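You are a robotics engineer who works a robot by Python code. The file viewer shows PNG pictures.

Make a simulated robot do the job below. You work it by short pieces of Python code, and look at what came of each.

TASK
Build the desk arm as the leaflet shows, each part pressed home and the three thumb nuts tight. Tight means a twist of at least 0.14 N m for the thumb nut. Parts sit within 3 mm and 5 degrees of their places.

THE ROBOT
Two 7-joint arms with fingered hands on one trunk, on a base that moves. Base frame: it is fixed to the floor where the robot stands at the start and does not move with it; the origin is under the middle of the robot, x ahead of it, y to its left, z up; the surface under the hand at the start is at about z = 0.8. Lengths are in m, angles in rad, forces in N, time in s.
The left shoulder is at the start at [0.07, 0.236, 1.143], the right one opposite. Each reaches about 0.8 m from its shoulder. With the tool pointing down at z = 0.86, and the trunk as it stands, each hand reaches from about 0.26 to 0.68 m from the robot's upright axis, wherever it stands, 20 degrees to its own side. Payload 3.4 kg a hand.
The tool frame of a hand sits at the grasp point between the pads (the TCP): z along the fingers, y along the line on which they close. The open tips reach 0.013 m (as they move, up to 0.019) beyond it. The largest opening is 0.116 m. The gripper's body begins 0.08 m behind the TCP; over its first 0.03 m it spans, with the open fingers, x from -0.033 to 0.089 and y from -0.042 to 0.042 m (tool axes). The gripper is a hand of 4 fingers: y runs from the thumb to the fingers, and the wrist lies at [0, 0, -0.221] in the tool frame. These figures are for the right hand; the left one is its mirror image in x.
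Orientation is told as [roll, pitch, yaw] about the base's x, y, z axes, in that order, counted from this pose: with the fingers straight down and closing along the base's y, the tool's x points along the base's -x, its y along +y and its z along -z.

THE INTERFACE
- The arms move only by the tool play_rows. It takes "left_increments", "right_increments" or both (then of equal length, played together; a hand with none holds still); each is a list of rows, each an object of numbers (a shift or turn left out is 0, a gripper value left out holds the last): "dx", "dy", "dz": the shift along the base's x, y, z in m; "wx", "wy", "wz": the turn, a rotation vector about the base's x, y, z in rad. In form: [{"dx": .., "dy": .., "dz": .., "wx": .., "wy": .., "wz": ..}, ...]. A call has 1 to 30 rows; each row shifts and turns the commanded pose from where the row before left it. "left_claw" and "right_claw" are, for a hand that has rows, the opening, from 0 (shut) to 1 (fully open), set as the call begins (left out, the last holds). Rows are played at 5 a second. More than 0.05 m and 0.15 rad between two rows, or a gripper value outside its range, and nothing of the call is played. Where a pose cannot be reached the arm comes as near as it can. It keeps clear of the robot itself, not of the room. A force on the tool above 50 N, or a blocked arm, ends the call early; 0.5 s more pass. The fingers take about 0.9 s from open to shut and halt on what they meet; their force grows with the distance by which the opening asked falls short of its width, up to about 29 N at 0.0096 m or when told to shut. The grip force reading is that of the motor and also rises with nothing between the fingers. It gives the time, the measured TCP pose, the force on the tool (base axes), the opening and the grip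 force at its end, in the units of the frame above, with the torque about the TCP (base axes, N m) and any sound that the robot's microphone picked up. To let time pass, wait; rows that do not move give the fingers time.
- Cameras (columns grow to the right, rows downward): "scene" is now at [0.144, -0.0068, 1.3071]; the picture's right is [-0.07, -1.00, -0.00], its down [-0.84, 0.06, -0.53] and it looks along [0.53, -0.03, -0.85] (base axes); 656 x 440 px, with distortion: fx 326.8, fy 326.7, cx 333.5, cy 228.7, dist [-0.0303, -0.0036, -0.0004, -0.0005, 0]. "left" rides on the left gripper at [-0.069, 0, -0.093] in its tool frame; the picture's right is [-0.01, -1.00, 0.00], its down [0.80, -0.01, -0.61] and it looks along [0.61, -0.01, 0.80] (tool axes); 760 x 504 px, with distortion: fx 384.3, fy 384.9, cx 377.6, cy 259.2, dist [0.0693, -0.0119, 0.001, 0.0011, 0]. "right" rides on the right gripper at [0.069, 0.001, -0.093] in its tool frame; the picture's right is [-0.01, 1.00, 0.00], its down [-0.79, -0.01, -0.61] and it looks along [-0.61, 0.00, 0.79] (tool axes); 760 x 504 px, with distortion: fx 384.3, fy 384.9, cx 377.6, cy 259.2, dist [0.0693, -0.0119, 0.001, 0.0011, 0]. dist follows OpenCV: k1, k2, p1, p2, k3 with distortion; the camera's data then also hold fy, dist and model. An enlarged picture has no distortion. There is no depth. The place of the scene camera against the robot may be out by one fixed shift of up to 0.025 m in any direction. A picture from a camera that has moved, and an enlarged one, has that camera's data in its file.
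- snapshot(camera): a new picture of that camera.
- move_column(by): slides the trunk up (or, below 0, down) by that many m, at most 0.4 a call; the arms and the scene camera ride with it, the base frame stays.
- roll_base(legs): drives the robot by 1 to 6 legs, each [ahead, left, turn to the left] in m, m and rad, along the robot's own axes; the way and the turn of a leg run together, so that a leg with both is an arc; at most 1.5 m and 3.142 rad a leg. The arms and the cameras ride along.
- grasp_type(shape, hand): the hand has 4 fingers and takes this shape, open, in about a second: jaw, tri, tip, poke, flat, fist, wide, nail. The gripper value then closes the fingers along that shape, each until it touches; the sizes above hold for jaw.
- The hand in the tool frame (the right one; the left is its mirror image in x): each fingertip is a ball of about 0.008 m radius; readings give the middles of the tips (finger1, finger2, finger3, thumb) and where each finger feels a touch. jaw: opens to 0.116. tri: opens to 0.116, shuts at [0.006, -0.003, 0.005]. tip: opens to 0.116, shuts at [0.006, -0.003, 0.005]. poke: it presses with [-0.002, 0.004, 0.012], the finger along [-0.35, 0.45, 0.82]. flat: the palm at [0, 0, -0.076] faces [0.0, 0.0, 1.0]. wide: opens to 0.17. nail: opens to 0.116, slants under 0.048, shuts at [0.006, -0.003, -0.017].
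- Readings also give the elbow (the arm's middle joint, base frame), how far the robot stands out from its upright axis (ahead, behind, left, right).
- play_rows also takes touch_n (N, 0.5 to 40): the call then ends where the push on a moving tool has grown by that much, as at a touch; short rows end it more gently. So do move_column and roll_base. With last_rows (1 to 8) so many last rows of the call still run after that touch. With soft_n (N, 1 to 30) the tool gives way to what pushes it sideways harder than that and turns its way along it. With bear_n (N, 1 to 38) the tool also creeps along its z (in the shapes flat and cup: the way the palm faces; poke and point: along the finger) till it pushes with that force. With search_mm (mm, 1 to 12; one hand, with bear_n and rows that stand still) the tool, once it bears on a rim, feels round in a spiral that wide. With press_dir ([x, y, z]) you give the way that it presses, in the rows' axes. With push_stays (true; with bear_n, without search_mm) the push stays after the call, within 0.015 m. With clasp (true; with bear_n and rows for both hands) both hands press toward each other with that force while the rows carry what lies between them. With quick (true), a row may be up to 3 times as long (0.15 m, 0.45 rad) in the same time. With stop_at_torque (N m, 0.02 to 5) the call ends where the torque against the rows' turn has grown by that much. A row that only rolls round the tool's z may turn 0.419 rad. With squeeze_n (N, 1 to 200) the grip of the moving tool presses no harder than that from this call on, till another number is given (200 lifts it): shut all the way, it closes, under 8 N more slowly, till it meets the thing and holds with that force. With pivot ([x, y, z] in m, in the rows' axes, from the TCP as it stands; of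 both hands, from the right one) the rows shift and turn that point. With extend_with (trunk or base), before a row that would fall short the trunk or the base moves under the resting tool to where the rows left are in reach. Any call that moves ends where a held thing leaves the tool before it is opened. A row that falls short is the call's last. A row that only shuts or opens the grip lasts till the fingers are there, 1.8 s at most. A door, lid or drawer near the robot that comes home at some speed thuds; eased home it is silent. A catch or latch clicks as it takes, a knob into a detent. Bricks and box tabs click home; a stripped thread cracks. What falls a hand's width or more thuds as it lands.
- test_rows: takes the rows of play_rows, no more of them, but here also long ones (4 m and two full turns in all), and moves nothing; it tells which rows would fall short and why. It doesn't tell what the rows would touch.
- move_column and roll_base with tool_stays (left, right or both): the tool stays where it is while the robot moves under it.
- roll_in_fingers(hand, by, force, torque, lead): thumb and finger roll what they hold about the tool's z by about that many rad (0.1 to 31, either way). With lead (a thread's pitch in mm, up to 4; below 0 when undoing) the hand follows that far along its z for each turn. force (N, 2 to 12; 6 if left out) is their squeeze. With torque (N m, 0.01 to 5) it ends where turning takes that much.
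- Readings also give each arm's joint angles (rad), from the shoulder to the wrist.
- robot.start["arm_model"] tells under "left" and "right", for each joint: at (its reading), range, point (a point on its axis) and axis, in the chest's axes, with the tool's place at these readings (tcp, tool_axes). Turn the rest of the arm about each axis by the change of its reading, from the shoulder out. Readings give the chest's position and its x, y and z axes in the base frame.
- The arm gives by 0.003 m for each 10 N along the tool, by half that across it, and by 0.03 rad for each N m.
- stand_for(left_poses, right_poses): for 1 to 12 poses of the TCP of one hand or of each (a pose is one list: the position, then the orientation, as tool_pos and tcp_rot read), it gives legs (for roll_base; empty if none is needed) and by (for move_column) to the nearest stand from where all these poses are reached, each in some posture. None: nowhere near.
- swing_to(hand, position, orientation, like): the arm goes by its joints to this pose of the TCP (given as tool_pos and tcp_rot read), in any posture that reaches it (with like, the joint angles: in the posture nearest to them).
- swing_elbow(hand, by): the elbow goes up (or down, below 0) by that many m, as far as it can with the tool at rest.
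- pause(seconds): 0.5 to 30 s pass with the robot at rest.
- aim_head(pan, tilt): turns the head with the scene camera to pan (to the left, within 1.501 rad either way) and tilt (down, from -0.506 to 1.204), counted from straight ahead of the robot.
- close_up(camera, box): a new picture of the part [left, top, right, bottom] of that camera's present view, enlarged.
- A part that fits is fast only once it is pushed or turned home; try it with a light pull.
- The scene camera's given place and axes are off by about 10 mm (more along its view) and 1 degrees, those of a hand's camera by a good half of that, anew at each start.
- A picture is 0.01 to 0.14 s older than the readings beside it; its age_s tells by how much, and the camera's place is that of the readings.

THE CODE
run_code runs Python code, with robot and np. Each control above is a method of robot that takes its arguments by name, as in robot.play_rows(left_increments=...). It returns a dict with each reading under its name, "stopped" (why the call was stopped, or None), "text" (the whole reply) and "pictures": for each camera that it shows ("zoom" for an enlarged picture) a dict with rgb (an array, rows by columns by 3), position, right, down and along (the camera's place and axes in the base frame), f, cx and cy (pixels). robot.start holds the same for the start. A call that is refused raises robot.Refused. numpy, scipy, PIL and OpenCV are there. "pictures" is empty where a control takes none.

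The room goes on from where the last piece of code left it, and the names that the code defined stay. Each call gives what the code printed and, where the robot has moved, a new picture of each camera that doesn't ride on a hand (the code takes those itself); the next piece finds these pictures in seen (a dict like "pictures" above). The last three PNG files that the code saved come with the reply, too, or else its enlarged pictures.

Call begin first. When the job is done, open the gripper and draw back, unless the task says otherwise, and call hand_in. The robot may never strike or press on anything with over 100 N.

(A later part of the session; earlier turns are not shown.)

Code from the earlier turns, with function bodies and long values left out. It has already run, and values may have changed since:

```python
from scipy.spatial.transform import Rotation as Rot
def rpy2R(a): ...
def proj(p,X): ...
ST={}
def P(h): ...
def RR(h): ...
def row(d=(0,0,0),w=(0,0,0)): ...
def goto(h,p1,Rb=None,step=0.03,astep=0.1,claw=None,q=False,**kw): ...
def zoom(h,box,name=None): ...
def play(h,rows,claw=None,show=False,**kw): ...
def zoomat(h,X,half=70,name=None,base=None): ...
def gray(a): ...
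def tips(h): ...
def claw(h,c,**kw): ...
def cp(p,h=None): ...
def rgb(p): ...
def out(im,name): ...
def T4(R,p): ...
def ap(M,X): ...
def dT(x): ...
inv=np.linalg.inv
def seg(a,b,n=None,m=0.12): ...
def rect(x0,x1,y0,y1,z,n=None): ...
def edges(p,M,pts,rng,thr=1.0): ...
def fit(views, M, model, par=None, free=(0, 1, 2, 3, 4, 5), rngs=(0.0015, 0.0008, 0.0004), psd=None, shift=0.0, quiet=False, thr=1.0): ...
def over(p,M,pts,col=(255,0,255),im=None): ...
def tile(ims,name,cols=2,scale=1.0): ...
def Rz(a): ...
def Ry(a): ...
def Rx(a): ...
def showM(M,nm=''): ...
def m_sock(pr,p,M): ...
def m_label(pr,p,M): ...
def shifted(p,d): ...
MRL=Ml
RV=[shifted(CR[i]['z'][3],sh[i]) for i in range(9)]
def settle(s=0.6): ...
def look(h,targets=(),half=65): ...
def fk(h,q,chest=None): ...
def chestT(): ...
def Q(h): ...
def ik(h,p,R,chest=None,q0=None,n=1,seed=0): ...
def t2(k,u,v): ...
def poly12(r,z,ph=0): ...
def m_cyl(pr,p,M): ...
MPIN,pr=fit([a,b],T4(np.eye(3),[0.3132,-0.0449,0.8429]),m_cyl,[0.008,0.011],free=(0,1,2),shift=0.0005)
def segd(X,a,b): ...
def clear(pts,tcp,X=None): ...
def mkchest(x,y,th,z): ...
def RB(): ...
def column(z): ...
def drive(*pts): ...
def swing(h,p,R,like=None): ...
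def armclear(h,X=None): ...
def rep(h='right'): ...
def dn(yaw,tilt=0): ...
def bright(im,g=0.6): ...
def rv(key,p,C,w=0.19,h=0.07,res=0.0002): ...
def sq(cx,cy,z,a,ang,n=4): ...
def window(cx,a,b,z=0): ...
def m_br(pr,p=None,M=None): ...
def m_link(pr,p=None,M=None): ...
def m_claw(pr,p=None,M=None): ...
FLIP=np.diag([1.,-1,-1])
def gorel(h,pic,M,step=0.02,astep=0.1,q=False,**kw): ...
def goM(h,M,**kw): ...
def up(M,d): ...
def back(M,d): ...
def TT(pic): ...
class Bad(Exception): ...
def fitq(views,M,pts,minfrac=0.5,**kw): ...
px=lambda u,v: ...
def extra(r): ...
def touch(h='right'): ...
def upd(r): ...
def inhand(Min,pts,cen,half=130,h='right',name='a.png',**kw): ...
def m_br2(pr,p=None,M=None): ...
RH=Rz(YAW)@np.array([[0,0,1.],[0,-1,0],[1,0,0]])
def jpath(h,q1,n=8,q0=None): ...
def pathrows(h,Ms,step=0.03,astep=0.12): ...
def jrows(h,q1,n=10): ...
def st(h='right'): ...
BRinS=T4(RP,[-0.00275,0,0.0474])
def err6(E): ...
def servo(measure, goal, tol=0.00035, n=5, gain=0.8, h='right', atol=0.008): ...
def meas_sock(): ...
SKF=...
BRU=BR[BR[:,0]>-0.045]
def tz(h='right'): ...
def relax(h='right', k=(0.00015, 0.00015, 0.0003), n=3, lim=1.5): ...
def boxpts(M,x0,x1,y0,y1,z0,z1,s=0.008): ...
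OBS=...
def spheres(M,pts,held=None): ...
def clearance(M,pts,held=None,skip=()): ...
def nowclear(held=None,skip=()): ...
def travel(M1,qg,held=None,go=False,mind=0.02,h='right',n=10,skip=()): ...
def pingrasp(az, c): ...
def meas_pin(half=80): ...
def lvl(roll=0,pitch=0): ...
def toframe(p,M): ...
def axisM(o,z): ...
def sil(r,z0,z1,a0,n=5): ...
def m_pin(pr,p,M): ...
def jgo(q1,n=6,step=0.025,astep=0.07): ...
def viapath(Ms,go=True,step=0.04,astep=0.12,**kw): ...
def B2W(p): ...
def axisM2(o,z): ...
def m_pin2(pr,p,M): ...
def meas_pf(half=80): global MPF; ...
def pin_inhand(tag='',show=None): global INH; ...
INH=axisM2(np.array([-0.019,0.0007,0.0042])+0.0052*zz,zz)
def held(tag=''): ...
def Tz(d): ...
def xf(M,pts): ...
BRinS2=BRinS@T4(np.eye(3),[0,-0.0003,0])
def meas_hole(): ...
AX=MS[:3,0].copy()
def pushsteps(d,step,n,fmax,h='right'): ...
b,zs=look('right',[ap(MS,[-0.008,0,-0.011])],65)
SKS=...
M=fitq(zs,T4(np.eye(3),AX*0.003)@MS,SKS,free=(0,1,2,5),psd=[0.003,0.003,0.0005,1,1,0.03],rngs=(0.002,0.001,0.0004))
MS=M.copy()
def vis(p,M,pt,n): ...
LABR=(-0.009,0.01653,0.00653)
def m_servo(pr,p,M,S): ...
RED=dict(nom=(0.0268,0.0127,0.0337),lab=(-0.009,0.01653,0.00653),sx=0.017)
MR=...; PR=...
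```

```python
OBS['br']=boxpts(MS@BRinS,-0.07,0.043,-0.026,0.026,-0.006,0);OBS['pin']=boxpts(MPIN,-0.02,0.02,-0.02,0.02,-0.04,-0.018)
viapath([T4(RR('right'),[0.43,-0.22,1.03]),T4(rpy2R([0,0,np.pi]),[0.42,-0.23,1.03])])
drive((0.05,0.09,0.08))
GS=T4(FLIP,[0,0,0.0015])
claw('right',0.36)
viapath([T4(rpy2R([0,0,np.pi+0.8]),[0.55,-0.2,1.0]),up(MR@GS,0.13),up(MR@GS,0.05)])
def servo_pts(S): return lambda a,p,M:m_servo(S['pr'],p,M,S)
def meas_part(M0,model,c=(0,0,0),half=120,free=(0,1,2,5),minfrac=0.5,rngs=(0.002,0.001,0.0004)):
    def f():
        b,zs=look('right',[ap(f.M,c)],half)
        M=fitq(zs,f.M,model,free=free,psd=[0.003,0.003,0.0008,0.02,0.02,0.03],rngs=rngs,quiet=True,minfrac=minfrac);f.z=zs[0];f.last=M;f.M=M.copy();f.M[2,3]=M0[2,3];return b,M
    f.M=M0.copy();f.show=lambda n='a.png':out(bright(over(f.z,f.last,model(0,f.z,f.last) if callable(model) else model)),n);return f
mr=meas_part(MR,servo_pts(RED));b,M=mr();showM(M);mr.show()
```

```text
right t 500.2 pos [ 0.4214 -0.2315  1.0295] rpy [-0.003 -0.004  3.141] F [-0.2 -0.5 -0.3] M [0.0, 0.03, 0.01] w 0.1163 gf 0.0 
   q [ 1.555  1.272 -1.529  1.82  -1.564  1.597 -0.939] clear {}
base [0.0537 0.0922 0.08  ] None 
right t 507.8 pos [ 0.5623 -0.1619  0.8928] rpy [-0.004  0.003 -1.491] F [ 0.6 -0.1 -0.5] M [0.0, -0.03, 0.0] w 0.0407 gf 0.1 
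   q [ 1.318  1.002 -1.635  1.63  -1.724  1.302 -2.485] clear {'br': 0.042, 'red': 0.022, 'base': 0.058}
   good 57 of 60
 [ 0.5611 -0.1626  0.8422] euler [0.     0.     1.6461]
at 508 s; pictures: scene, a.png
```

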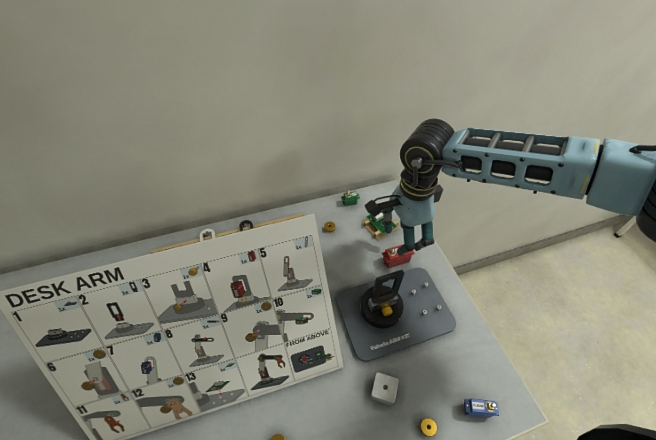

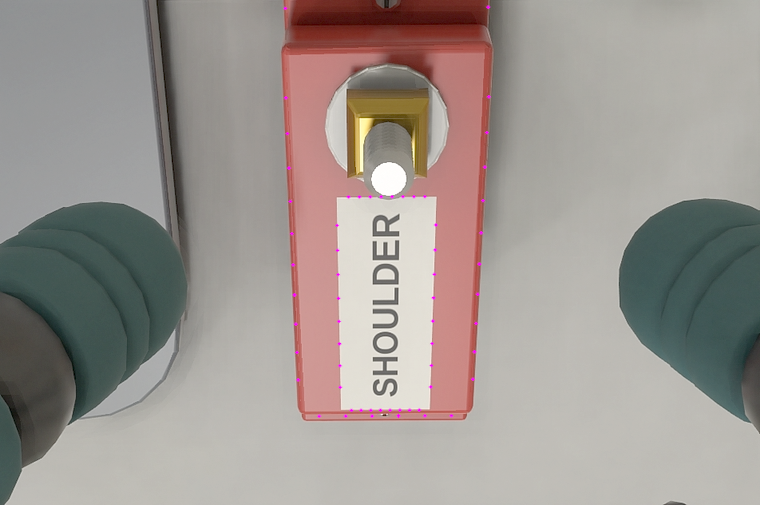

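```python
def pick(meas,G,hover=0.015,tol=0.0005):
    global INH
    INH=inv(G);b,M=meas();gorel('right',b,up(M@G,hover),step=0.008,touch_n=4,q=True)
    b,M=servo(meas,np.eye(4),tol=tol,n=4,atol=0.012);nowclear();return b,M
mr=meas_part(MR,servo_pts(RED),c=(0.008,0,0),half=170)
b,M=pick(mr,T4(FLIP,[0,0,0.0005]))
claw('right',0.0,squeeze_n=22);settle();st();touch();print(tips('right'))
INH=inv(TT(b))@M
play('right',[row((0,0,0.003))]*6);st();touch()
INH=inhand(INH,servo_pts(RED),[[0.022,0,-0.01],[-0.008,0,0]],half=110,psd=[0.002,0.002,0.002,0.02,0.02,0.02],rngs=(0.001,0.0005,0.0003))
```

```text
good 79 of 90
   good 83 of 90
   err mm/deg [-0.25  0.61 16.62 -0.06  0.48  0.04] F [ 0.6  0.5 -0.3]
   good 89 of 90
   err mm/deg [-0.89  0.23  0.37 -0.23  0.03  0.15] F [0.5 0.  0.5]
   good 88 of 90
   err mm/deg [ 0.05  0.64  0.28  0.36 -0.2   0.15] F [ 0.  -0.3  0. ]
   good 90 of 90
   err mm/deg [ 0.32 -0.68 -0.33 -0.09  0.05  0.15] F [-0.3  0.4  1. ]
   good 87 of 90
   err mm/deg [-0.18 -0.47  0.21 -0.16  0.04  0.07] F [-0.2  0.9 -0.3]
   q [ 1.23   0.949 -1.665  1.543 -1.773  1.196 -2.494] clear {'br': 0.042, 'red': -0.004, 'base': 0.024, 'table': 0.03}
right t 518.6 pos [ 0.5617 -0.1632  0.843 ] rpy [ 0.002  0.    -1.492] F [-0.7  0.4  0.3] M [-0.01, 0.0, 0.01] w 0.022 gf 22.1 
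   touch [[0.0188, 0.0139, 0.004], [-0.0181, 0.0126, 0.0041], [-0.0203, -0.012, 0.0041], [0.0188, -0.0121, 0.0035]]
[[ 0.0193  0.0189  0.0036]
 [-0.0187  0.0183  0.0055]
 [-0.0195 -0.0176  0.0044]
 [ 0.019  -0.0172  0.0039]]
right t 520.2 pos [ 0.5617 -0.1623  0.8616] rpy [ 0.002  0.    -1.492] F [ 0.2  0.1 -2. ] M [-0.02, -0.02, 0.04] w 0.022 gf 21.9 
   touch [[0.0187, 0.0138, 0.0039], [-0.0182, 0.0137, 0.0034], [-0.0189, -0.0131, 0.0046], [0.0189, -0.0117, 0.0035]]
fit n 85 of 180 med mm 0.081 d [-0.0002 -0.0009  0.0006 -0.0001 -0.0072  0.0031] par mm []
   good 77 of 97
part in tool [-0.      0.0004  0.0001] euler [ 0.0026  0.0079 -0.0018]
at 521 s; pictures: scene, a.png
```

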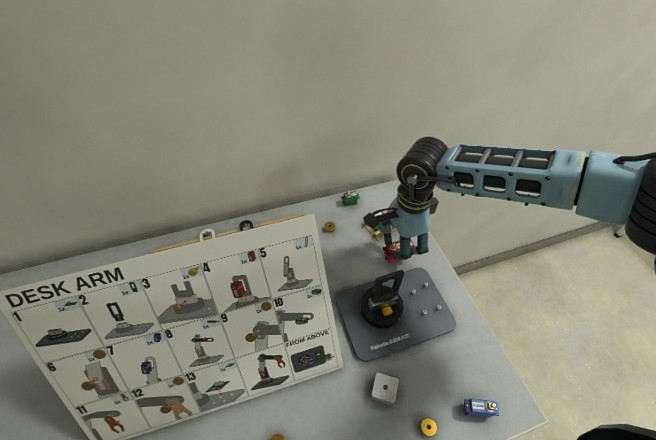

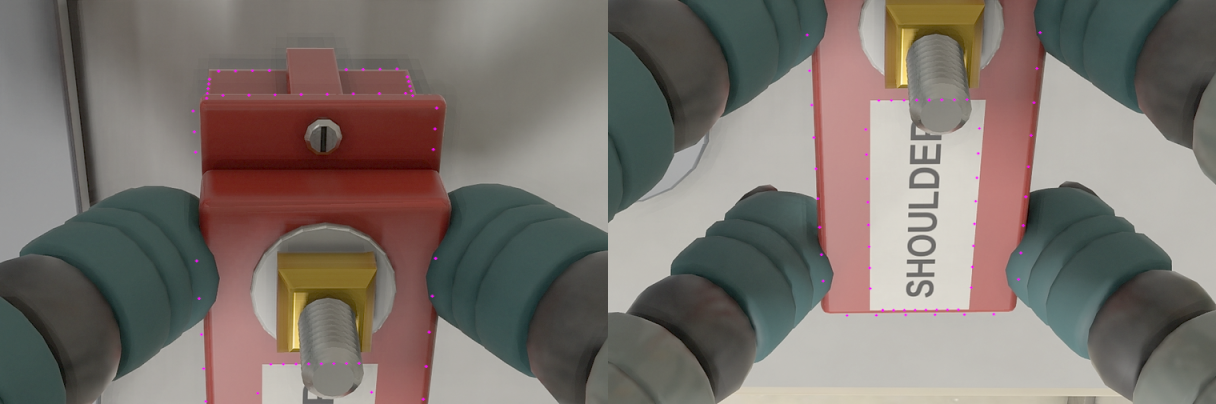

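```python
INH[1,3]+=0.0008
INH=inhand(INH,servo_pts(RED),[[0.022,0,-0.01],[-0.008,0,0]],half=110,psd=[0.002,0.002,0.002,0.03,0.03,0.02],rngs=(0.0015,0.001,0.0005,0.0003))
```

```text
fit n 89 of 180 med mm 0.034 d [ 0.0001  0.0004  0.0002  0.0144 -0.0027 -0.0194] par mm []
   good 90 of 98
part in tool [ 0.0001  0.0008 -0.0001] euler [0.0172 0.0104 0.0176]
at 521 s; pictures: scene, a.png
```

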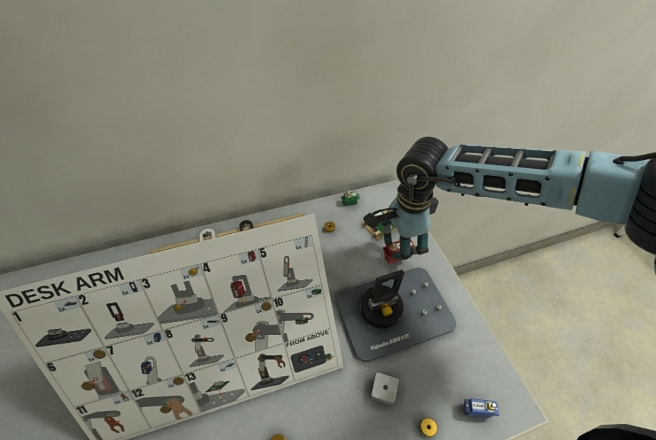

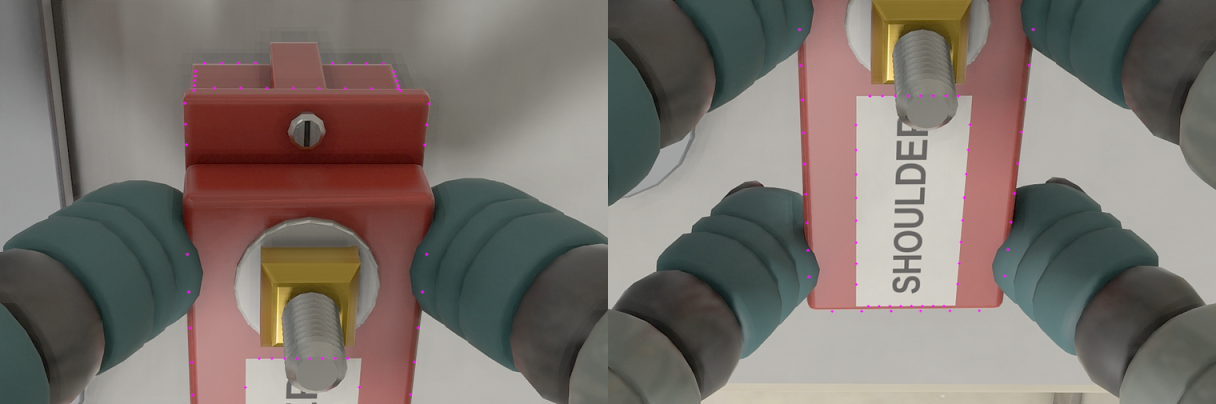

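```python
C_ref=mkchest(-0.0865,0.0593,0.083,1.34)
def rel(M): return mkchest(*RB(),ST['chest position'][2])@inv(C_ref)@M
HD=T4(rpy2R([0,0,np.pi+0.03]),[0.31,-0.2,1.2]);HD2=T4(rpy2R([0,0.4,np.pi+0.08]),[0.33,-0.25,1.14]);HL=T4(RH,[0.45,-0.27,1.06])
def chunks(rows,n=3,chk=True):
    for i in range(0,len(rows),n):
        r=play('right',rows[i:i+n]);q=Q('right')
        if r['stopped'] or 'reach' in extra(r) or (chk and q[1]<0.7): st();rep();raise Bad('posture')
        if HOLD: held()
def to_level():
    viapath([rel(HD)],step=0.03,astep=0.1);viapath([rel(HD2)],step=0.03,astep=0.1)
    M=rel(HL);q1=ik('right',M[:3,3],M[:3,:3],q0=np.array([0.9,1.3,-1.8,1.9,-1.2,-1.0,-2.2]))[0][0]
    for k in(4,3,2,1):
        q0=Q('right');Ms=[fk('right',q0+(q1-q0)*t/k)[0] for t in(0.33,0.66,1)]
        if k==1: Ms[-1]=M
        chunks(pathrows('right',Ms,0.035,0.1),30);print('   ',Q('right'))
    st()
HOLD=True
viapath([T4(RR('right'),[0.56,-0.17,1.03]),T4(rpy2R([0,0,np.pi+0.7]),[0.52,-0.2,1.07])],step=0.025,astep=0.1);held()
drive((-0.087,0.06,0.075));column(1.36);held()
to_level()
INH=inhand(INH,servo_pts(RED),[[0.022,0,-0.01],[-0.008,0,0]],half=110,psd=[0.002,0.002,0.002,0.03,0.03,0.02],rngs=(0.0015,0.001,0.0005,0.0003))
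```

```text
right t 525.4 pos [ 0.5182 -0.1997  1.0698] rpy [-0.002  0.004 -2.444] F [ 0.3 -0.2  0.1] M [0.03, 0.0, -0.03] w 0.0214 gf 21.9 
   q [ 1.595  1.265 -1.459  1.906 -1.517  1.689 -1.541] clear {}
base [-0.0868  0.06    0.077 ] None 
column [-0.084, 0.0584, 1.358] None 
right t 531.6 pos [ 0.3094 -0.2015  1.2194] rpy [-0.002  0.001 -3.116] F [ 0.5  0.  -1.7] M [0.01, 0.05, 0.02] w 0.0217 gf 22.0 
   q [ 1.669  1.351 -1.382  2.189 -1.391  1.782 -0.661] clear {}
right t 533.2 pos [ 0.3273 -0.2525  1.1569] rpy [ 0.001  0.399 -3.068] F [ 0.   0.3 -0.3] M [-0.01, 0.0, 0.05] w 0.0217 gf 22.3 
   q [ 1.508  1.759 -1.494  2.44  -1.813  1.265 -0.846] clear {}
    [ 1.407  1.676 -1.621  2.323 -1.663  0.696 -1.171]
    [ 1.288  1.583 -1.74   2.197 -1.552  0.115 -1.461]
    [ 1.14   1.494 -1.836  2.079 -1.337 -0.476 -1.859]
    [ 0.955  1.395 -1.895  1.934 -1.18  -1.054 -2.182]
right t 540.5 pos [ 0.447  -0.2713  1.0785] rel.level [ 0.001  -0.0028  0.0026] F [ 0.2  0.4 -0.6] M [0.01, 0.01, -0.01] w 0.0216 gf 21.9 
fit n 78 of 180 med mm 0.051 d [ 0.0001  0.001   0.0003 -0.0273  0.0217  0.009 ] par mm []
   good 73 of 97
part in tool [ 0.0002 -0.0001 -0.0005] euler [-0.0101 -0.0113  0.0085]
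at 541 s; pictures: scene, a.png
```

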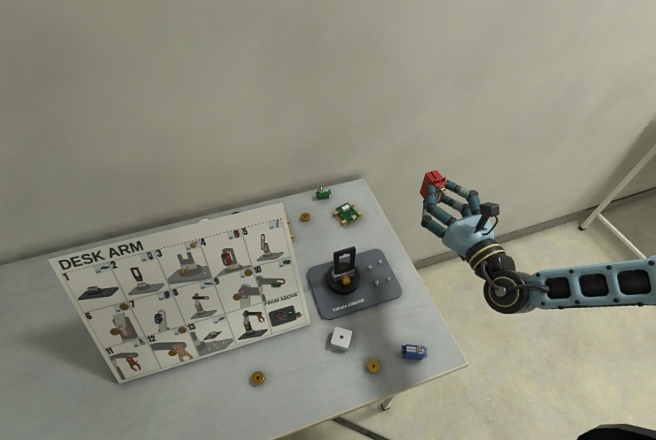

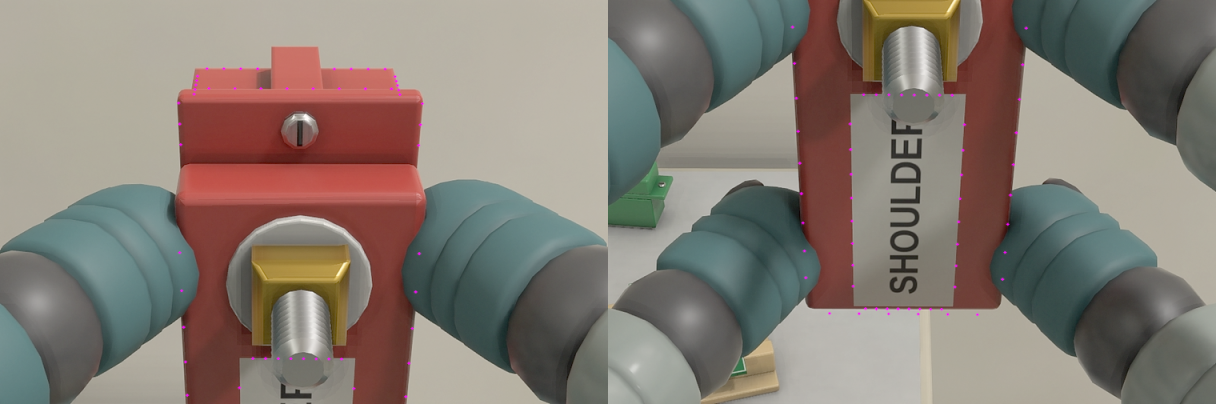

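```python
def m_servo(pr,p,M,S):
    a,b,fa,fz,H=pr[:5];A,Bv,FA=S['nom'];o=[];lx,la,lb=S['lab']
    o+=[seg((lx-la,g*lb,0),(lx+la,g*lb,0),10) for g in(1,-1)]+[seg((lx+la,g*0.0035,0),(lx+la,g*lb,0),3) for g in(1,-1)]+[seg((lx-la,-lb,0),(lx-la,lb,0),6)]
    c=ap(inv(M),p['position']);ft=0.0025
    for g in(1,-1):
        if c[1]*g<Bv: o.append(seg((-a,g*(b-0.0001),-0.0008),(a,g*(b-0.0001),-0.0008),10))
        else: o.append(seg((-a,g*b,-H),(a,g*b,-H),10))
        if c[0]*g<A: o.append(seg((g*(a-0.0004),-b,-0.0005),(g*(a-0.0004),b,-0.0005),6))
        if c[0]*g>FA+0.02:
            o.append(seg((g*fa,-b,fz-ft),(g*fa,b,fz-ft),8))
            o+=[seg((g*a,s*0.004,-H),(g*a,s*b,-H),4) for s in(1,-1)]
        for e in(1,-1):
            dz=ft if c[1]*g>Bv else 0
            if c[0]*e>A-0.02: o.append(seg((e*(a+0.001),g*b,fz-dz),(e*fa,g*b,fz-dz),3))
            if c[0]*e>A and c[1]*g<Bv: o.append(seg((e*a,g*b,-H+0.001),(e*a,g*b,-H+0.008),5))
    return np.vstack(o)
INH=T4(Rot.from_euler('xyz',[-0.005,0.008,0.0085]).as_matrix()@FLIP,[0.0002,0,-0.0001])
INH=inhand(INH,servo_pts(RED),[[0.022,0,-0.01],[-0.008,0,0]],half=110,psd=[0.002,0.002,0.002,0.03,0.03,0.02],rngs=(0.0006,0.0004,0.0003))
```

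```text
fit n 85 of 180 med mm 0.054 d [ 0.0003  0.0001  0.0006  0.0036  0.005  -0.0006] par mm []
   good 83 of 95
part in tool [ 0.0004 -0.0001 -0.0007] euler [-0.0014  0.003   0.0092]
at 542 s; pictures: scene, a.png
```

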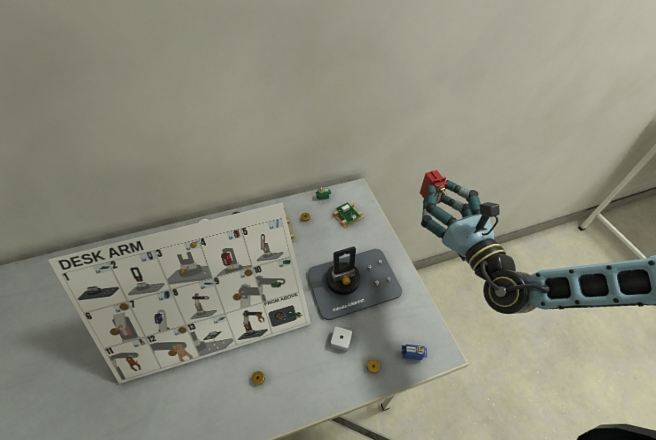

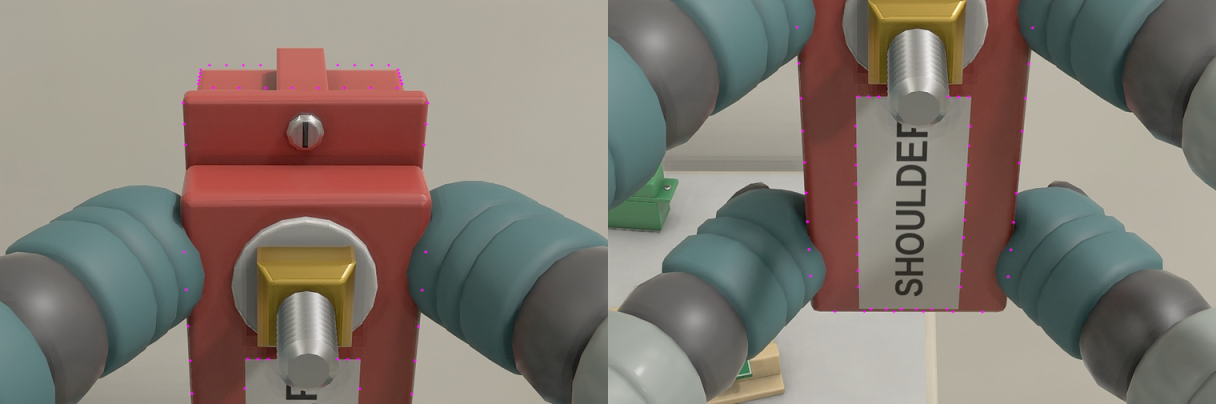

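```python
def score(views,M,model,tol=0.0002):
    n=0
    for p in views:
        q=model(None,p,M) if callable(model) else model;e,nn,ok,sc=edges(p,M,q,0.0003,2.0);u=np.atleast_2d(proj(p,ap(M,q[:,:3])))
        n+=(ok*np.exp(-0.5*(((u-e)*nn).sum(1)*sc/tol)**2)).sum()
    return n
def multifit(views,M0,model,sd=(0.0006,0.0006,0.0006,0.012,0.015,0.01),n=14,free=(0,1,2,3,4,5),psd=(0.002,0.002,0.002,0.04,0.04,0.03),rngs=(0.0008,0.0004,0.0003)):
    rs=np.random.RandomState(1);res=[];md=model if callable(model) else(lambda a,p,M:model)
    for k in range(n):
        d=np.zeros(6);d[list(free)]=(rs.randn(6)*sd)[list(free)]*(k>0)
        try: M,_=fit(views,M0@dT(d),md,free=free,psd=list(psd),rngs=rngs,quiet=True)
        except Exception as e: continue
        res.append((score(views,M,model),M))
    res.sort(key=lambda t:-t[0])
    for s,M in res[:3]: print('   score %.1f'%s,err6(inv(M0)@M))
    return res[0][1]
vs=inhand.vs[1:];INH=multifit(vs,INH,servo_pts(RED));showM(INH@T4(FLIP,[0,0,0]))
tile([bright(over(v,INH,m_servo(RED['pr'],v,INH,RED))) for v in vs],'a.png')
```

```text
score 76.6 [-0.23 -0.01 -0.21 -0.48  0.93  0.04]
   score 76.6 [-0.24 -0.01 -0.22 -0.49  0.93  0.04]
   score 76.3 [-0.22 -0.01 -0.19 -0.46  0.92  0.04]
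 [ 0.0002 -0.0001 -0.0004] euler [-0.0098 -0.0132  0.0085]
at 542 s; pictures: a.png
```

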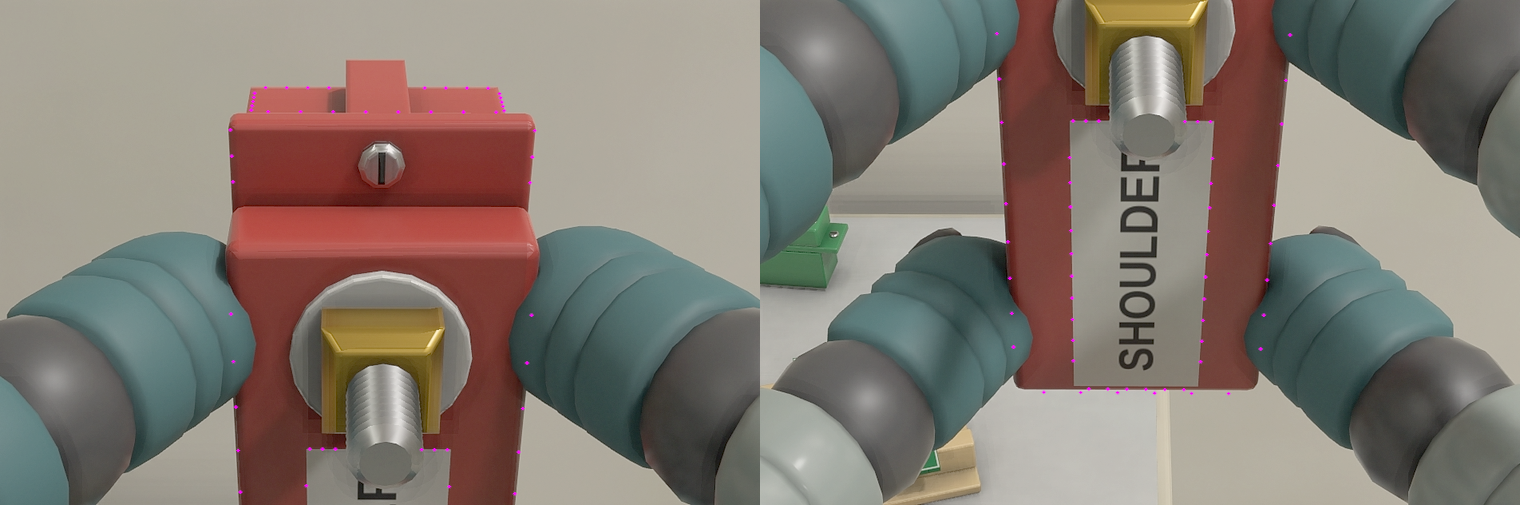

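```python
column(1.29)
MB=MS@BRinS2
RinB=Tz(0.012)
Mt=MB@RinB@Tz(0.06)@inv(INH)
viapath([up(Mt,0.12),up(Mt,0.075)],step=0.025);held()
upd(robot.aim_head(pan=-0.3,tilt=0.8))
b,zs=look('right',[ap(MB,[-0.02,0,0])],120);tile([rgb(b),bright(over(zs[0],MB,BRU,im=over(zs[0],MS,SKF)))],'a.png')
```

```text
column [-0.0841, 0.0604, 1.2915] None 
right t 545.7 pos [ 0.385  -0.0943  0.9728] rel.level [-0.0068  0.0181 -0.0081] F [ 0.  -0.9 -1. ] M [0.0, 0.01, 0.01] w 0.0217 gf 22.1 
   q [ 0.799  0.895 -1.941  1.984 -1.044 -1.511 -2.592] clear {'leaf': 0.079, 'br': 0.06}
at 547 s; pictures: scene, a.png
```

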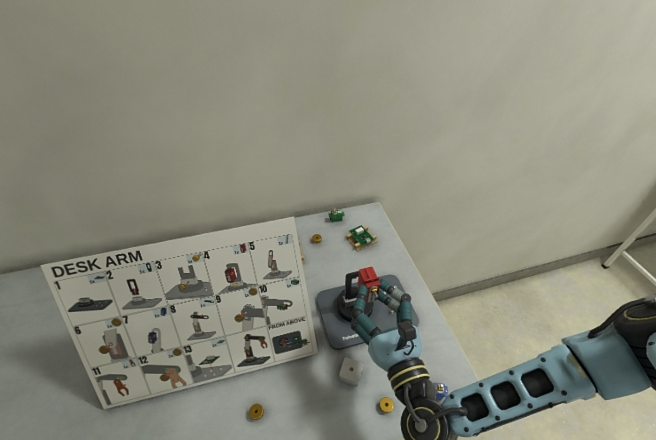

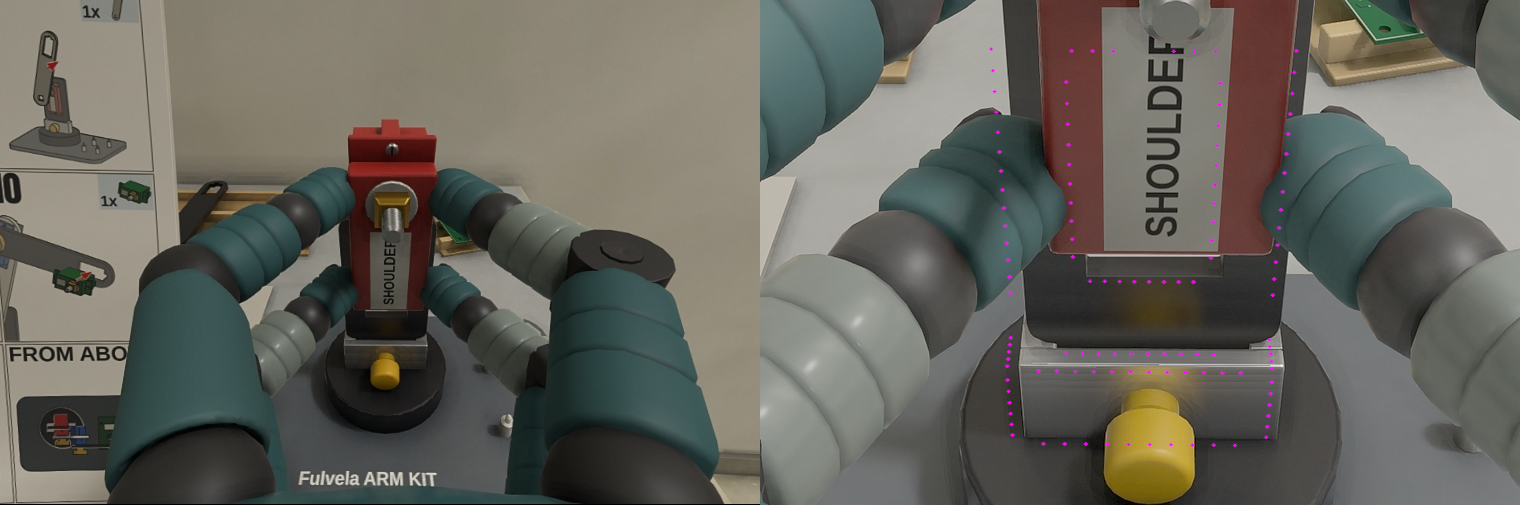

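```python
SK2=np.vstack([seg((-0.0082,-0.0269,0),(-0.0082,0.0269,0),12),seg((-0.0034,-0.02,0),(-0.0034,0.02,0),10),seg((-0.0082,-0.0269,0),(0.002,-0.0269,0),5),seg((-0.0082,0.0269,0),(0.002,0.0269,0),5),seg((-0.0082,-0.0269,-0.023),(-0.0082,-0.011,-0.023),6),seg((-0.0082,0.0269,-0.023),(-0.0082,0.011,-0.023),6),seg((-0.0082,-0.0269,-0.023),(-0.0082,-0.0269,0),6),seg((-0.0082,0.0269,-0.023),(-0.0082,0.0269,0),6)])
z2=cp(zoomat('right',ap(MS,[0,0,-0.01]),70,base=b))
M=multifit([z2],T4(np.eye(3),[0.001,-0.0024,0])@MS,SK2,free=(0,1,2,5),psd=(0.003,0.003,0.0007,1,1,0.03),n=6);showM(M);M1=M
MS=M.copy();MS[2,3]=0.853;MB=MS@BRinS2
Mt=MB@RinB@Tz(0.05)@inv(INH)
viapath([up(Mt,-0.0)],step=0.015,touch_n=4);held()
b,zs=look('right',[ap(MB,[0.015,0,0]),ap(MS,[0,0,-0.01])],[120,70]);tile([rgb(b),bright(over(zs[0],MB,BRU)),bright(over(zs[1],MS,SK2))],'a.png')
```

```text
score 47.7 [0.04 0.01 0.68 0.   0.   0.2 ]
   score 47.7 [0.05 0.01 0.67 0.   0.   0.23]
   score 47.7 [0.06 0.01 0.66 0.   0.   0.23]
 [ 0.4586 -0.0904  0.8537] euler [0.    0.    0.074]
right t 550.9 pos [ 0.3949 -0.0943  0.901 ] rel.level [-0.0068  0.0092 -0.0073] F [ 0.1 -0.7  0.1] M [0.01, 0.0, 0.01] w 0.0217 gf 22.0 
   q [ 0.721  0.737 -1.96   1.667 -1.056 -1.497 -2.423] clear {'leaf': 0.057, 'br': 0.049, 'blue': 0.03, 'pin': 0.036, 'base': 0.047, 'table': 0.04}
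at 552 s; pictures: scene, a.png
```

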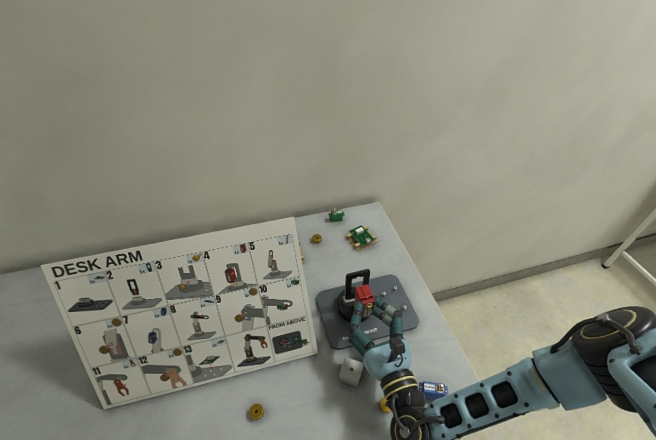

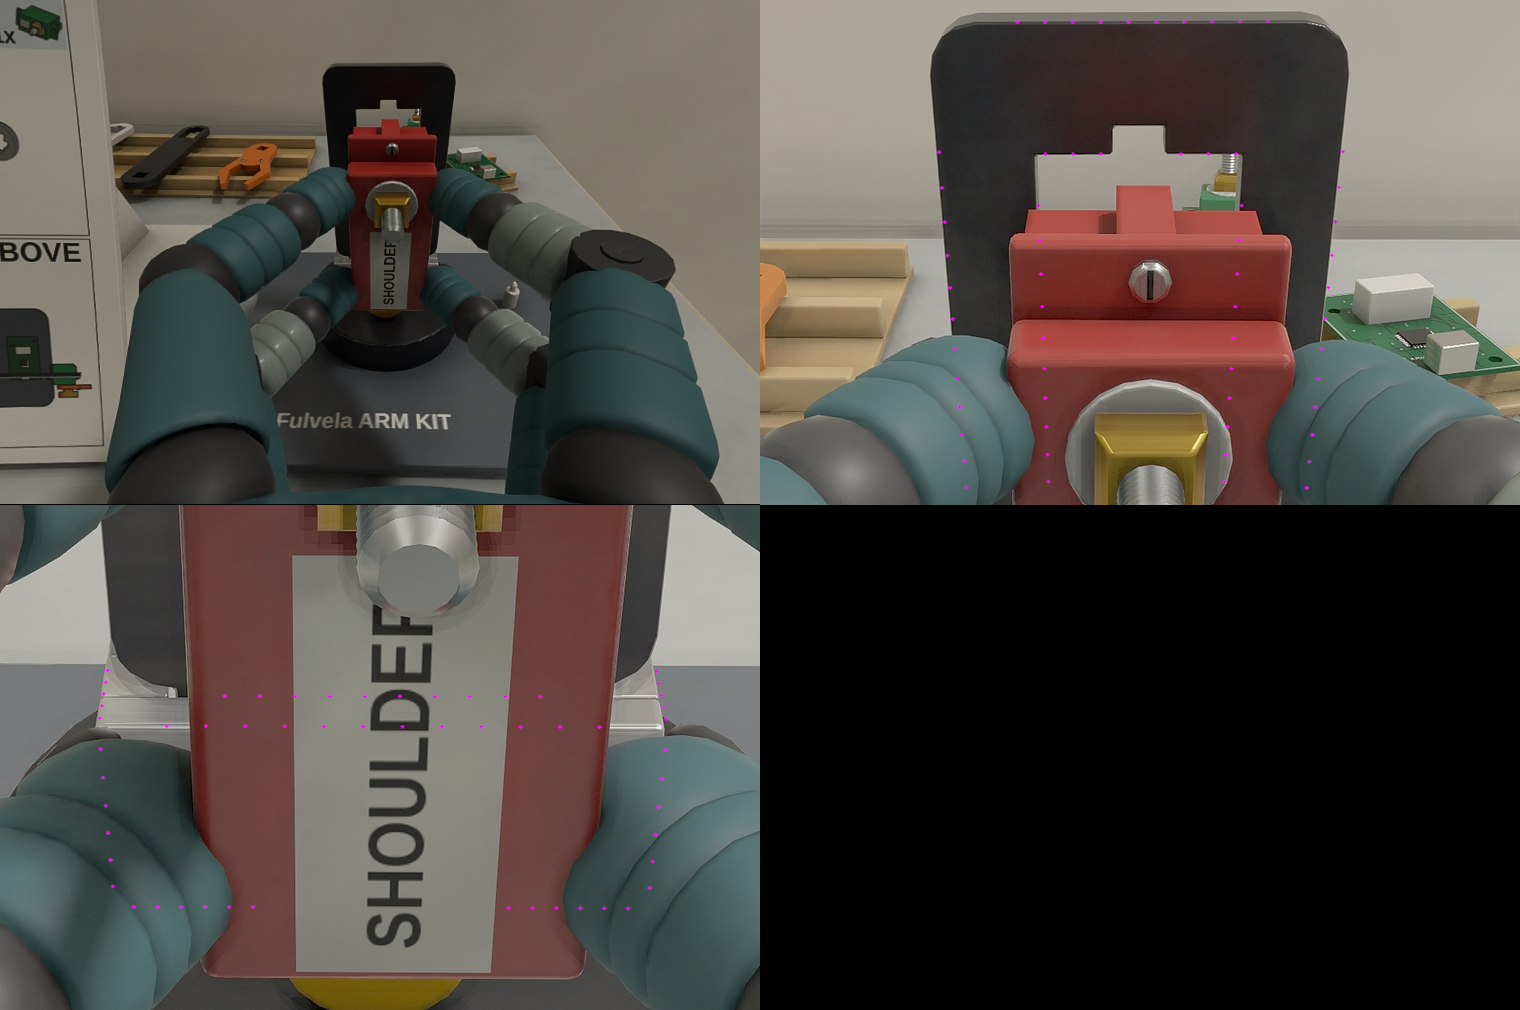

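```python
BT=np.vstack([seg((0.0428,-0.02,0),(0.0428,0.02,0),12)]+[seg((0.008,g*0.0259,0),(0.037,g*0.0259,0),12) for g in(1,-1)]+[seg((0.0273,g*0.0045,0),(0.0273,g*0.013,0),4) for g in(1,-1)]+[seg((0.0309,-0.003,0),(0.0309,0.003,0),3)])
def meas_fixed(M0,pts,seatT,c,half,free=(0,1,2,5),psd=(0.0007,0.002,0.0007,0.01,0.01,0.008),minfrac=0.5,rngs=(0.0012,0.0006,0.0003)):
    def f():
        b,zs=look('right',[ap(f.M,c)],half)
        M=fitq(zs,f.M,pts,free=free,psd=list(psd),rngs=rngs,quiet=True,minfrac=minfrac);f.z=zs[0];f.last=M;f.b=b;return b,M@seatT
    f.M=M0.copy()
    def show(n='a.png',hm=None):
        im=over(f.z,f.last,pts(0,f.z,f.last) if callable(pts) else pts)
        if hm is not None:
            Mh=TT(f.b)@INH;im=over(f.z,Mh,hm(0,f.z,Mh) if callable(hm) else hm,(0,255,0),im)
        out(bright(im),n)
    f.show=show;return f
mb=meas_fixed(MB,BT,RinB,(0.024,0,0),120)
b,seat=mb();print(err6(inv(MB)@mb.last))
b,seat=servo(mb,Tz(0.0325),tol=0.00025,n=6,atol=0.008);print(err6(inv(MB)@mb.last));mb.show(hm=servo_pts(RED));nowclear()
```

```text
good 47 of 47
[ 0.03  0.24  0.02  0.    0.   -0.02]
   good 47 of 47
   err mm/deg [-0.05 -0.24 17.2  -0.19  0.37 -0.09] F [-0.4 -0.1 -0.8]
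   good 45 of 47
   err mm/deg [ 1.    0.13  0.29  0.16 -0.08  0.05] F [ 0.4 -0.6 -0.9]
   good 47 of 47
   err mm/deg [ 0.42 -0.42 -0.33  0.14 -0.07  0.17] F [ 0.2  0.2 -1.4]
   good 47 of 47
   err mm/deg [ 0.05  0.05 -0.07  0.2  -0.04  0.15] F [ 0.2 -0.2 -0.4]
[ 0.57  0.01 -0.12  0.    0.   -0.08]
   q [ 0.738  0.723 -1.946  1.623 -1.049 -1.456 -2.407] clear {'leaf': 0.047, 'br': 0.032, 'blue': 0.024, 'pin': 0.035, 'base': 0.044, 'table': 0.039}
at 557 s; pictures: scene, a.png
```

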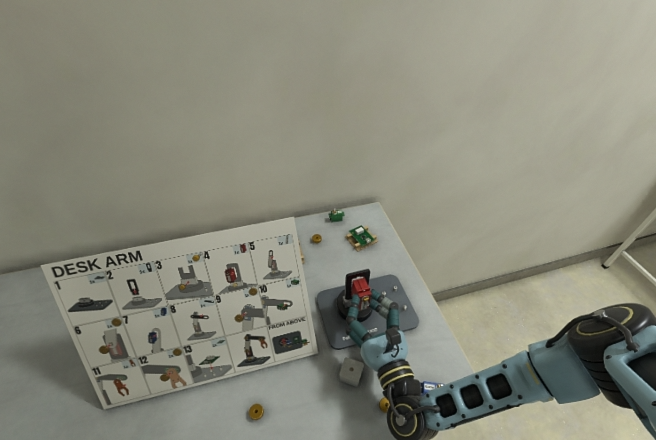

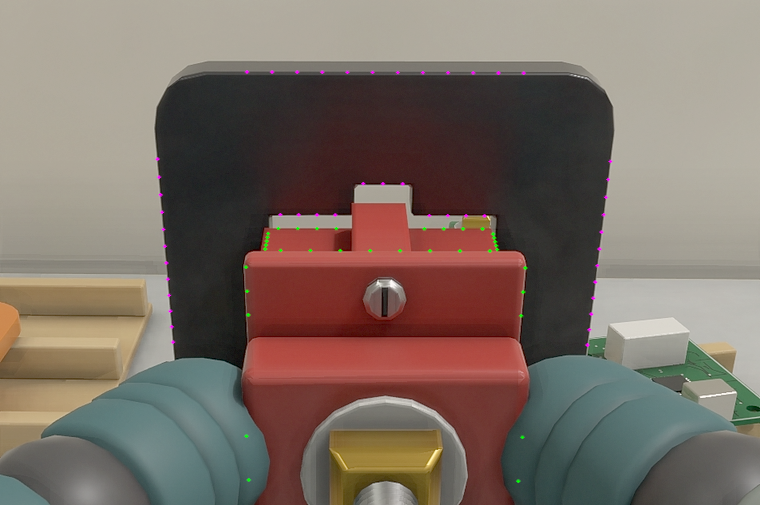

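```python
AX=MS[:3,0].copy();AY=MS[:3,1].copy()
play('right',[row(-AY*0.0003)])
ims=[]
for k in range(3):
    r=play('right',[row(AX*0.001)]*3,touch_n=3);st()
    ims.append(bright(rgb(zoom('right',[300,70,480,190]))))
    if r['stopped']: break
b,seat=mb();print(err6(inv(seat)@TT(b)@INH))
tile(ims,'a.png',2,0.8)
```

```text
right t 557.9 pos [ 0.414  -0.0927  0.9002] rel.level [ 0.0052  0.0139 -0.0095] F [ 0.7  0.  -1.2] M [-0.03, 0.03, 0.0] w 0.0215 gf 21.9 
right t 558.9 pos [ 0.4172 -0.093   0.9008] rel.level [ 0.0002  0.0148 -0.0099] F [-0.4  0.  -1.2] M [-0.03, 0.01, 0.01] w 0.0215 gf 21.8 
right t 559.9 pos [ 0.4203 -0.0932  0.901 ] rel.level [ 0.0032  0.0148 -0.0099] F [ 0.5  0.2 -0.9] M [0.0, 0.01, 0.01] w 0.0215 gf 22.5 
   good 33 of 44
[-0.11 -0.13 23.46  0.23 -0.08 -0.04]
at 560 s; pictures: scene, a.png
```

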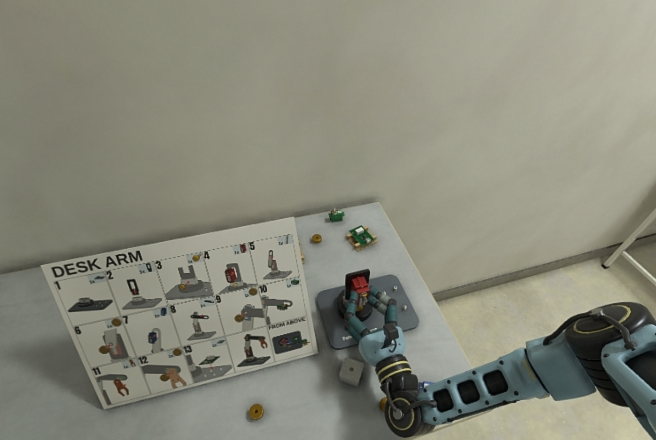

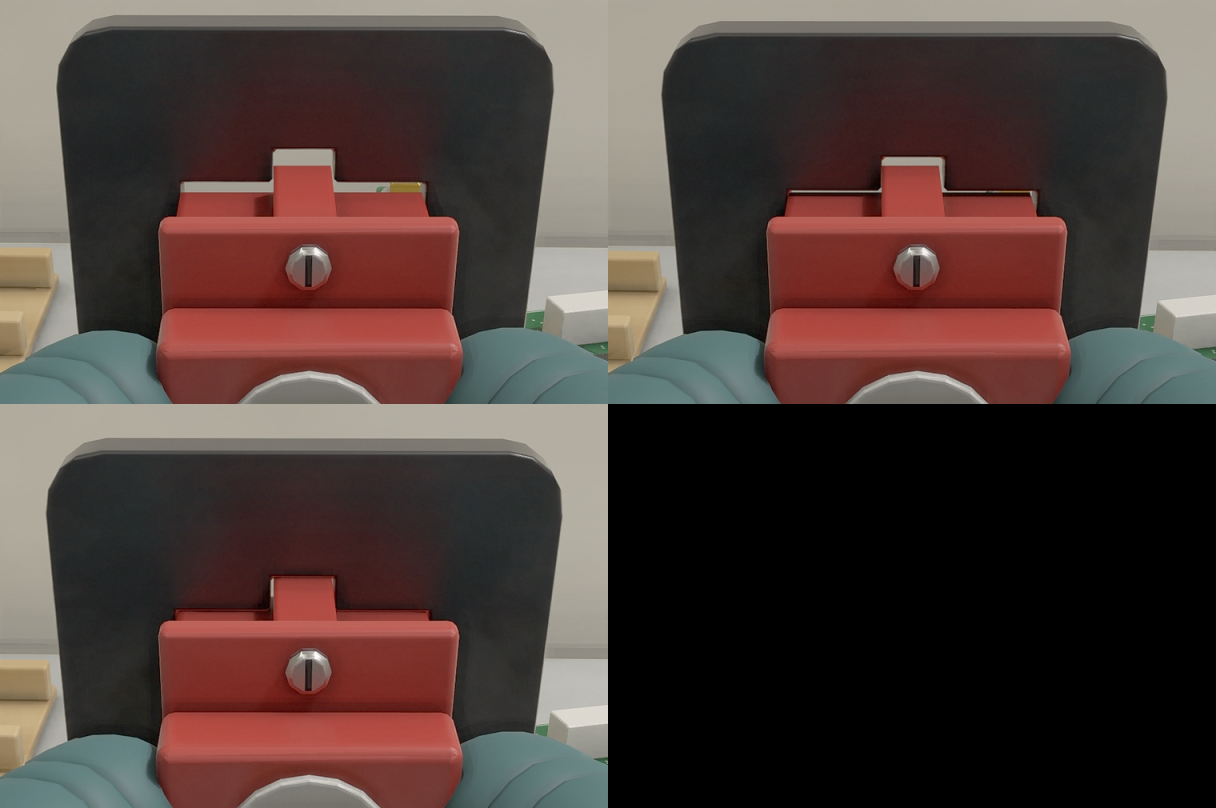

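```python
BT2=BT[(BT[:,0]>0.04)|(np.abs(BT[:,1])>0.025)]
mb2=meas_fixed(MB,BT2,RinB,(0.024,0,0),140)
for k in range(3):
    r=play('right',[row(AX*0.002)]*3,touch_n=3);st()
    if r['stopped']: break
b,seat=mb2();print(err6(inv(seat)@TT(b)@INH))
pushsteps(AX,0.001,10,6);touch()
b,seat=mb2();print(err6(inv(seat)@TT(b)@INH),err6(inv(MB)@mb2.last));mb2.show(hm=servo_pts(RED))
```

```text
right t 561.5 pos [ 0.4264 -0.0919  0.9014] rel.level [ 0.0042  0.0149 -0.0097] F [ 0.1 -0.2 -0.2] M [0.01, 0.05, -0.02] w 0.0215 gf 22.5 
right t 562.6 pos [ 0.4327 -0.0929  0.9008] rel.level [ 0.0012  0.0155 -0.0106] F [ 0.7  0.6 -2.6] M [-0.04, 0.05, 0.02] w 0.0215 gf 21.8 
right t 563.7 pos [ 0.439  -0.0917  0.9003] rel.level [ 0.0032  0.0157 -0.0104] F [ 0.7 -0.1 -0.1] M [-0.03, 0.03, -0.03] w 0.0215 gf 22.2 
   good 27 of 27
[ 0.2  -0.61  7.92  0.2  -0.    0.72]
   0 along 432.3 f -0.2 [ 0.18 -0.09 -1.71] [-0.01, 0.06, -0.01] 
   1 along 432.3 f -0.1 [ 0.09  0.   -0.71] [0.02, 0.03, 0.03] 
   2 along 432.9 f 0.4 [-0.46  0.85 -0.64] [0.05, 0.0, 0.02] 
   3 along 433.4 f 0.6 [-0.56 -0.31 -0.78] [0.01, -0.03, 0.0] 
   4 along 434.2 f 2.5 [-2.54  0.41 -1.45] [-0.01, 0.11, -0.05] 
   5 along 434.3 f 4.5 [-4.51  0.27 -1.52] [0.0, 0.12, -0.07] 
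   6 along 434.4 f 5.9 [-5.86 -0.6  -0.94] [-0.02, 0.19, -0.12] 
   7 along 434.6 f 8.4 [-8.42 -0.52 -0.08] [0.0, 0.17, -0.16] 
   touch [[0.0185, 0.0132, 0.0041], [-0.0194, 0.0136, 0.0055], [-0.0198, -0.0131, 0.0042], [0.0189, -0.0134, 0.0039]]
   good 26 of 26
[ 0.24 -0.21  4.19 -0.03  0.37  0.06] [ 0.46 -0.03 -2.47  0.    0.   -0.02]
at 573 s; pictures: scene, a.png
```

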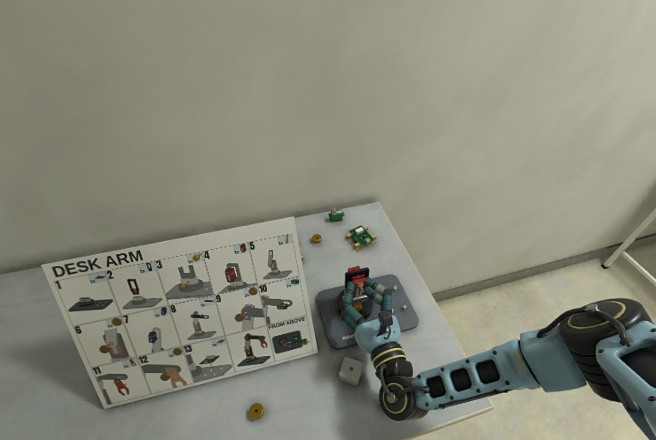

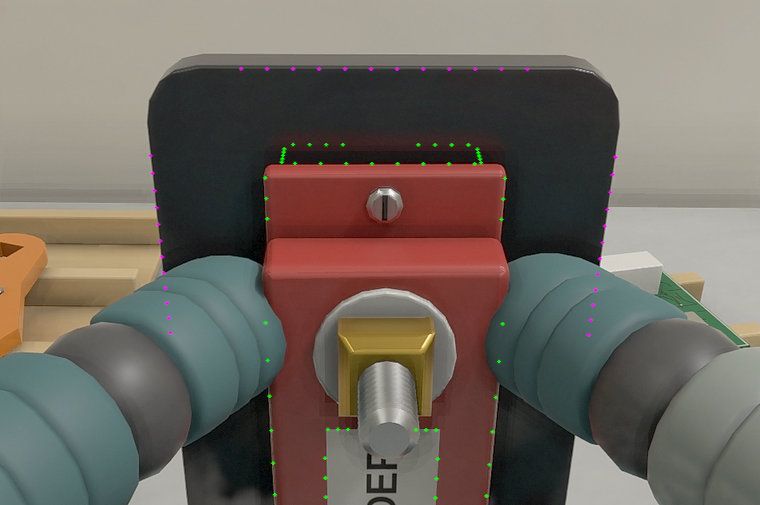

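```python
play('right',[row(-AX*0.0015)]*2);settle();st()
claw('right',0.36);st()
goto('right',P('right')-AX*0.022,step=0.006)
b,zs=look('right',[ap(MB,[0.0,0,0.012])],150)
Mb=fitq(zs,MB,BT2,free=(0,1,2,4,5),psd=[0.0007,0.002,0.002,0.01,0.02,0.01],rngs=(0.002,0.001,0.0004));print(err6(inv(MB)@Mb))
Ms_=multifit(zs,MB@RinB@Tz(0.002),servo_pts(RED),sd=(0.001,0.0005,0.001,0.02,0.04,0.01),psd=(0.003,0.003,0.003,0.08,0.1,0.05));print('servo vs seat',err6(inv(Mb@RinB)@Ms_))
out(bright(over(zs[0],Ms_,m_servo(RED['pr'],zs[0],Ms_,RED),(0,255,0),over(zs[0],Mb,BT2))),'a.png')
```

```text
right t 574.0 pos [ 0.4423 -0.0915  0.9011] rel.level [ 0.0032  0.0113 -0.0096] F [-2.4 -0.3 -2.8] M [-0.02, 0.11, -0.03] w 0.022 gf 21.9 
right t 575.3 pos [ 0.444  -0.0908  0.901 ] rel.level [ 0.0042  0.0134 -0.0084] F [ 0.8  0.  -0.1] M [-0.02, -0.01, -0.01] w 0.0423 gf 0.0 
right t 576.5 pos [ 0.4223 -0.0935  0.9008] rel.level [ 0.0052  0.0139 -0.0094] F [ 0.1 -0.4  0.2] M [0.03, 0.0, -0.01] w 0.0419 gf 0.0 
fit n 20 of 36 med mm 0.019 d [-0.      0.0006 -0.0025  0.0126 -0.0029] par mm []
   good 20 of 20
[-0.    0.64 -2.55 -0.    0.72 -0.17]
   score 48.6 [-0.21  0.82 -0.91  0.36 -1.16 -0.04]
   score 48.6 [ 0.41  0.84 -0.58 -0.71 -0.27 -0.03]
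   score 48.4 [ 0.43  0.84 -0.55 -0.81 -0.25 -0.01]
servo vs seat [-0.41  0.19  3.63  0.37 -1.88  0.13]
at 577 s; pictures: scene, a.png
```

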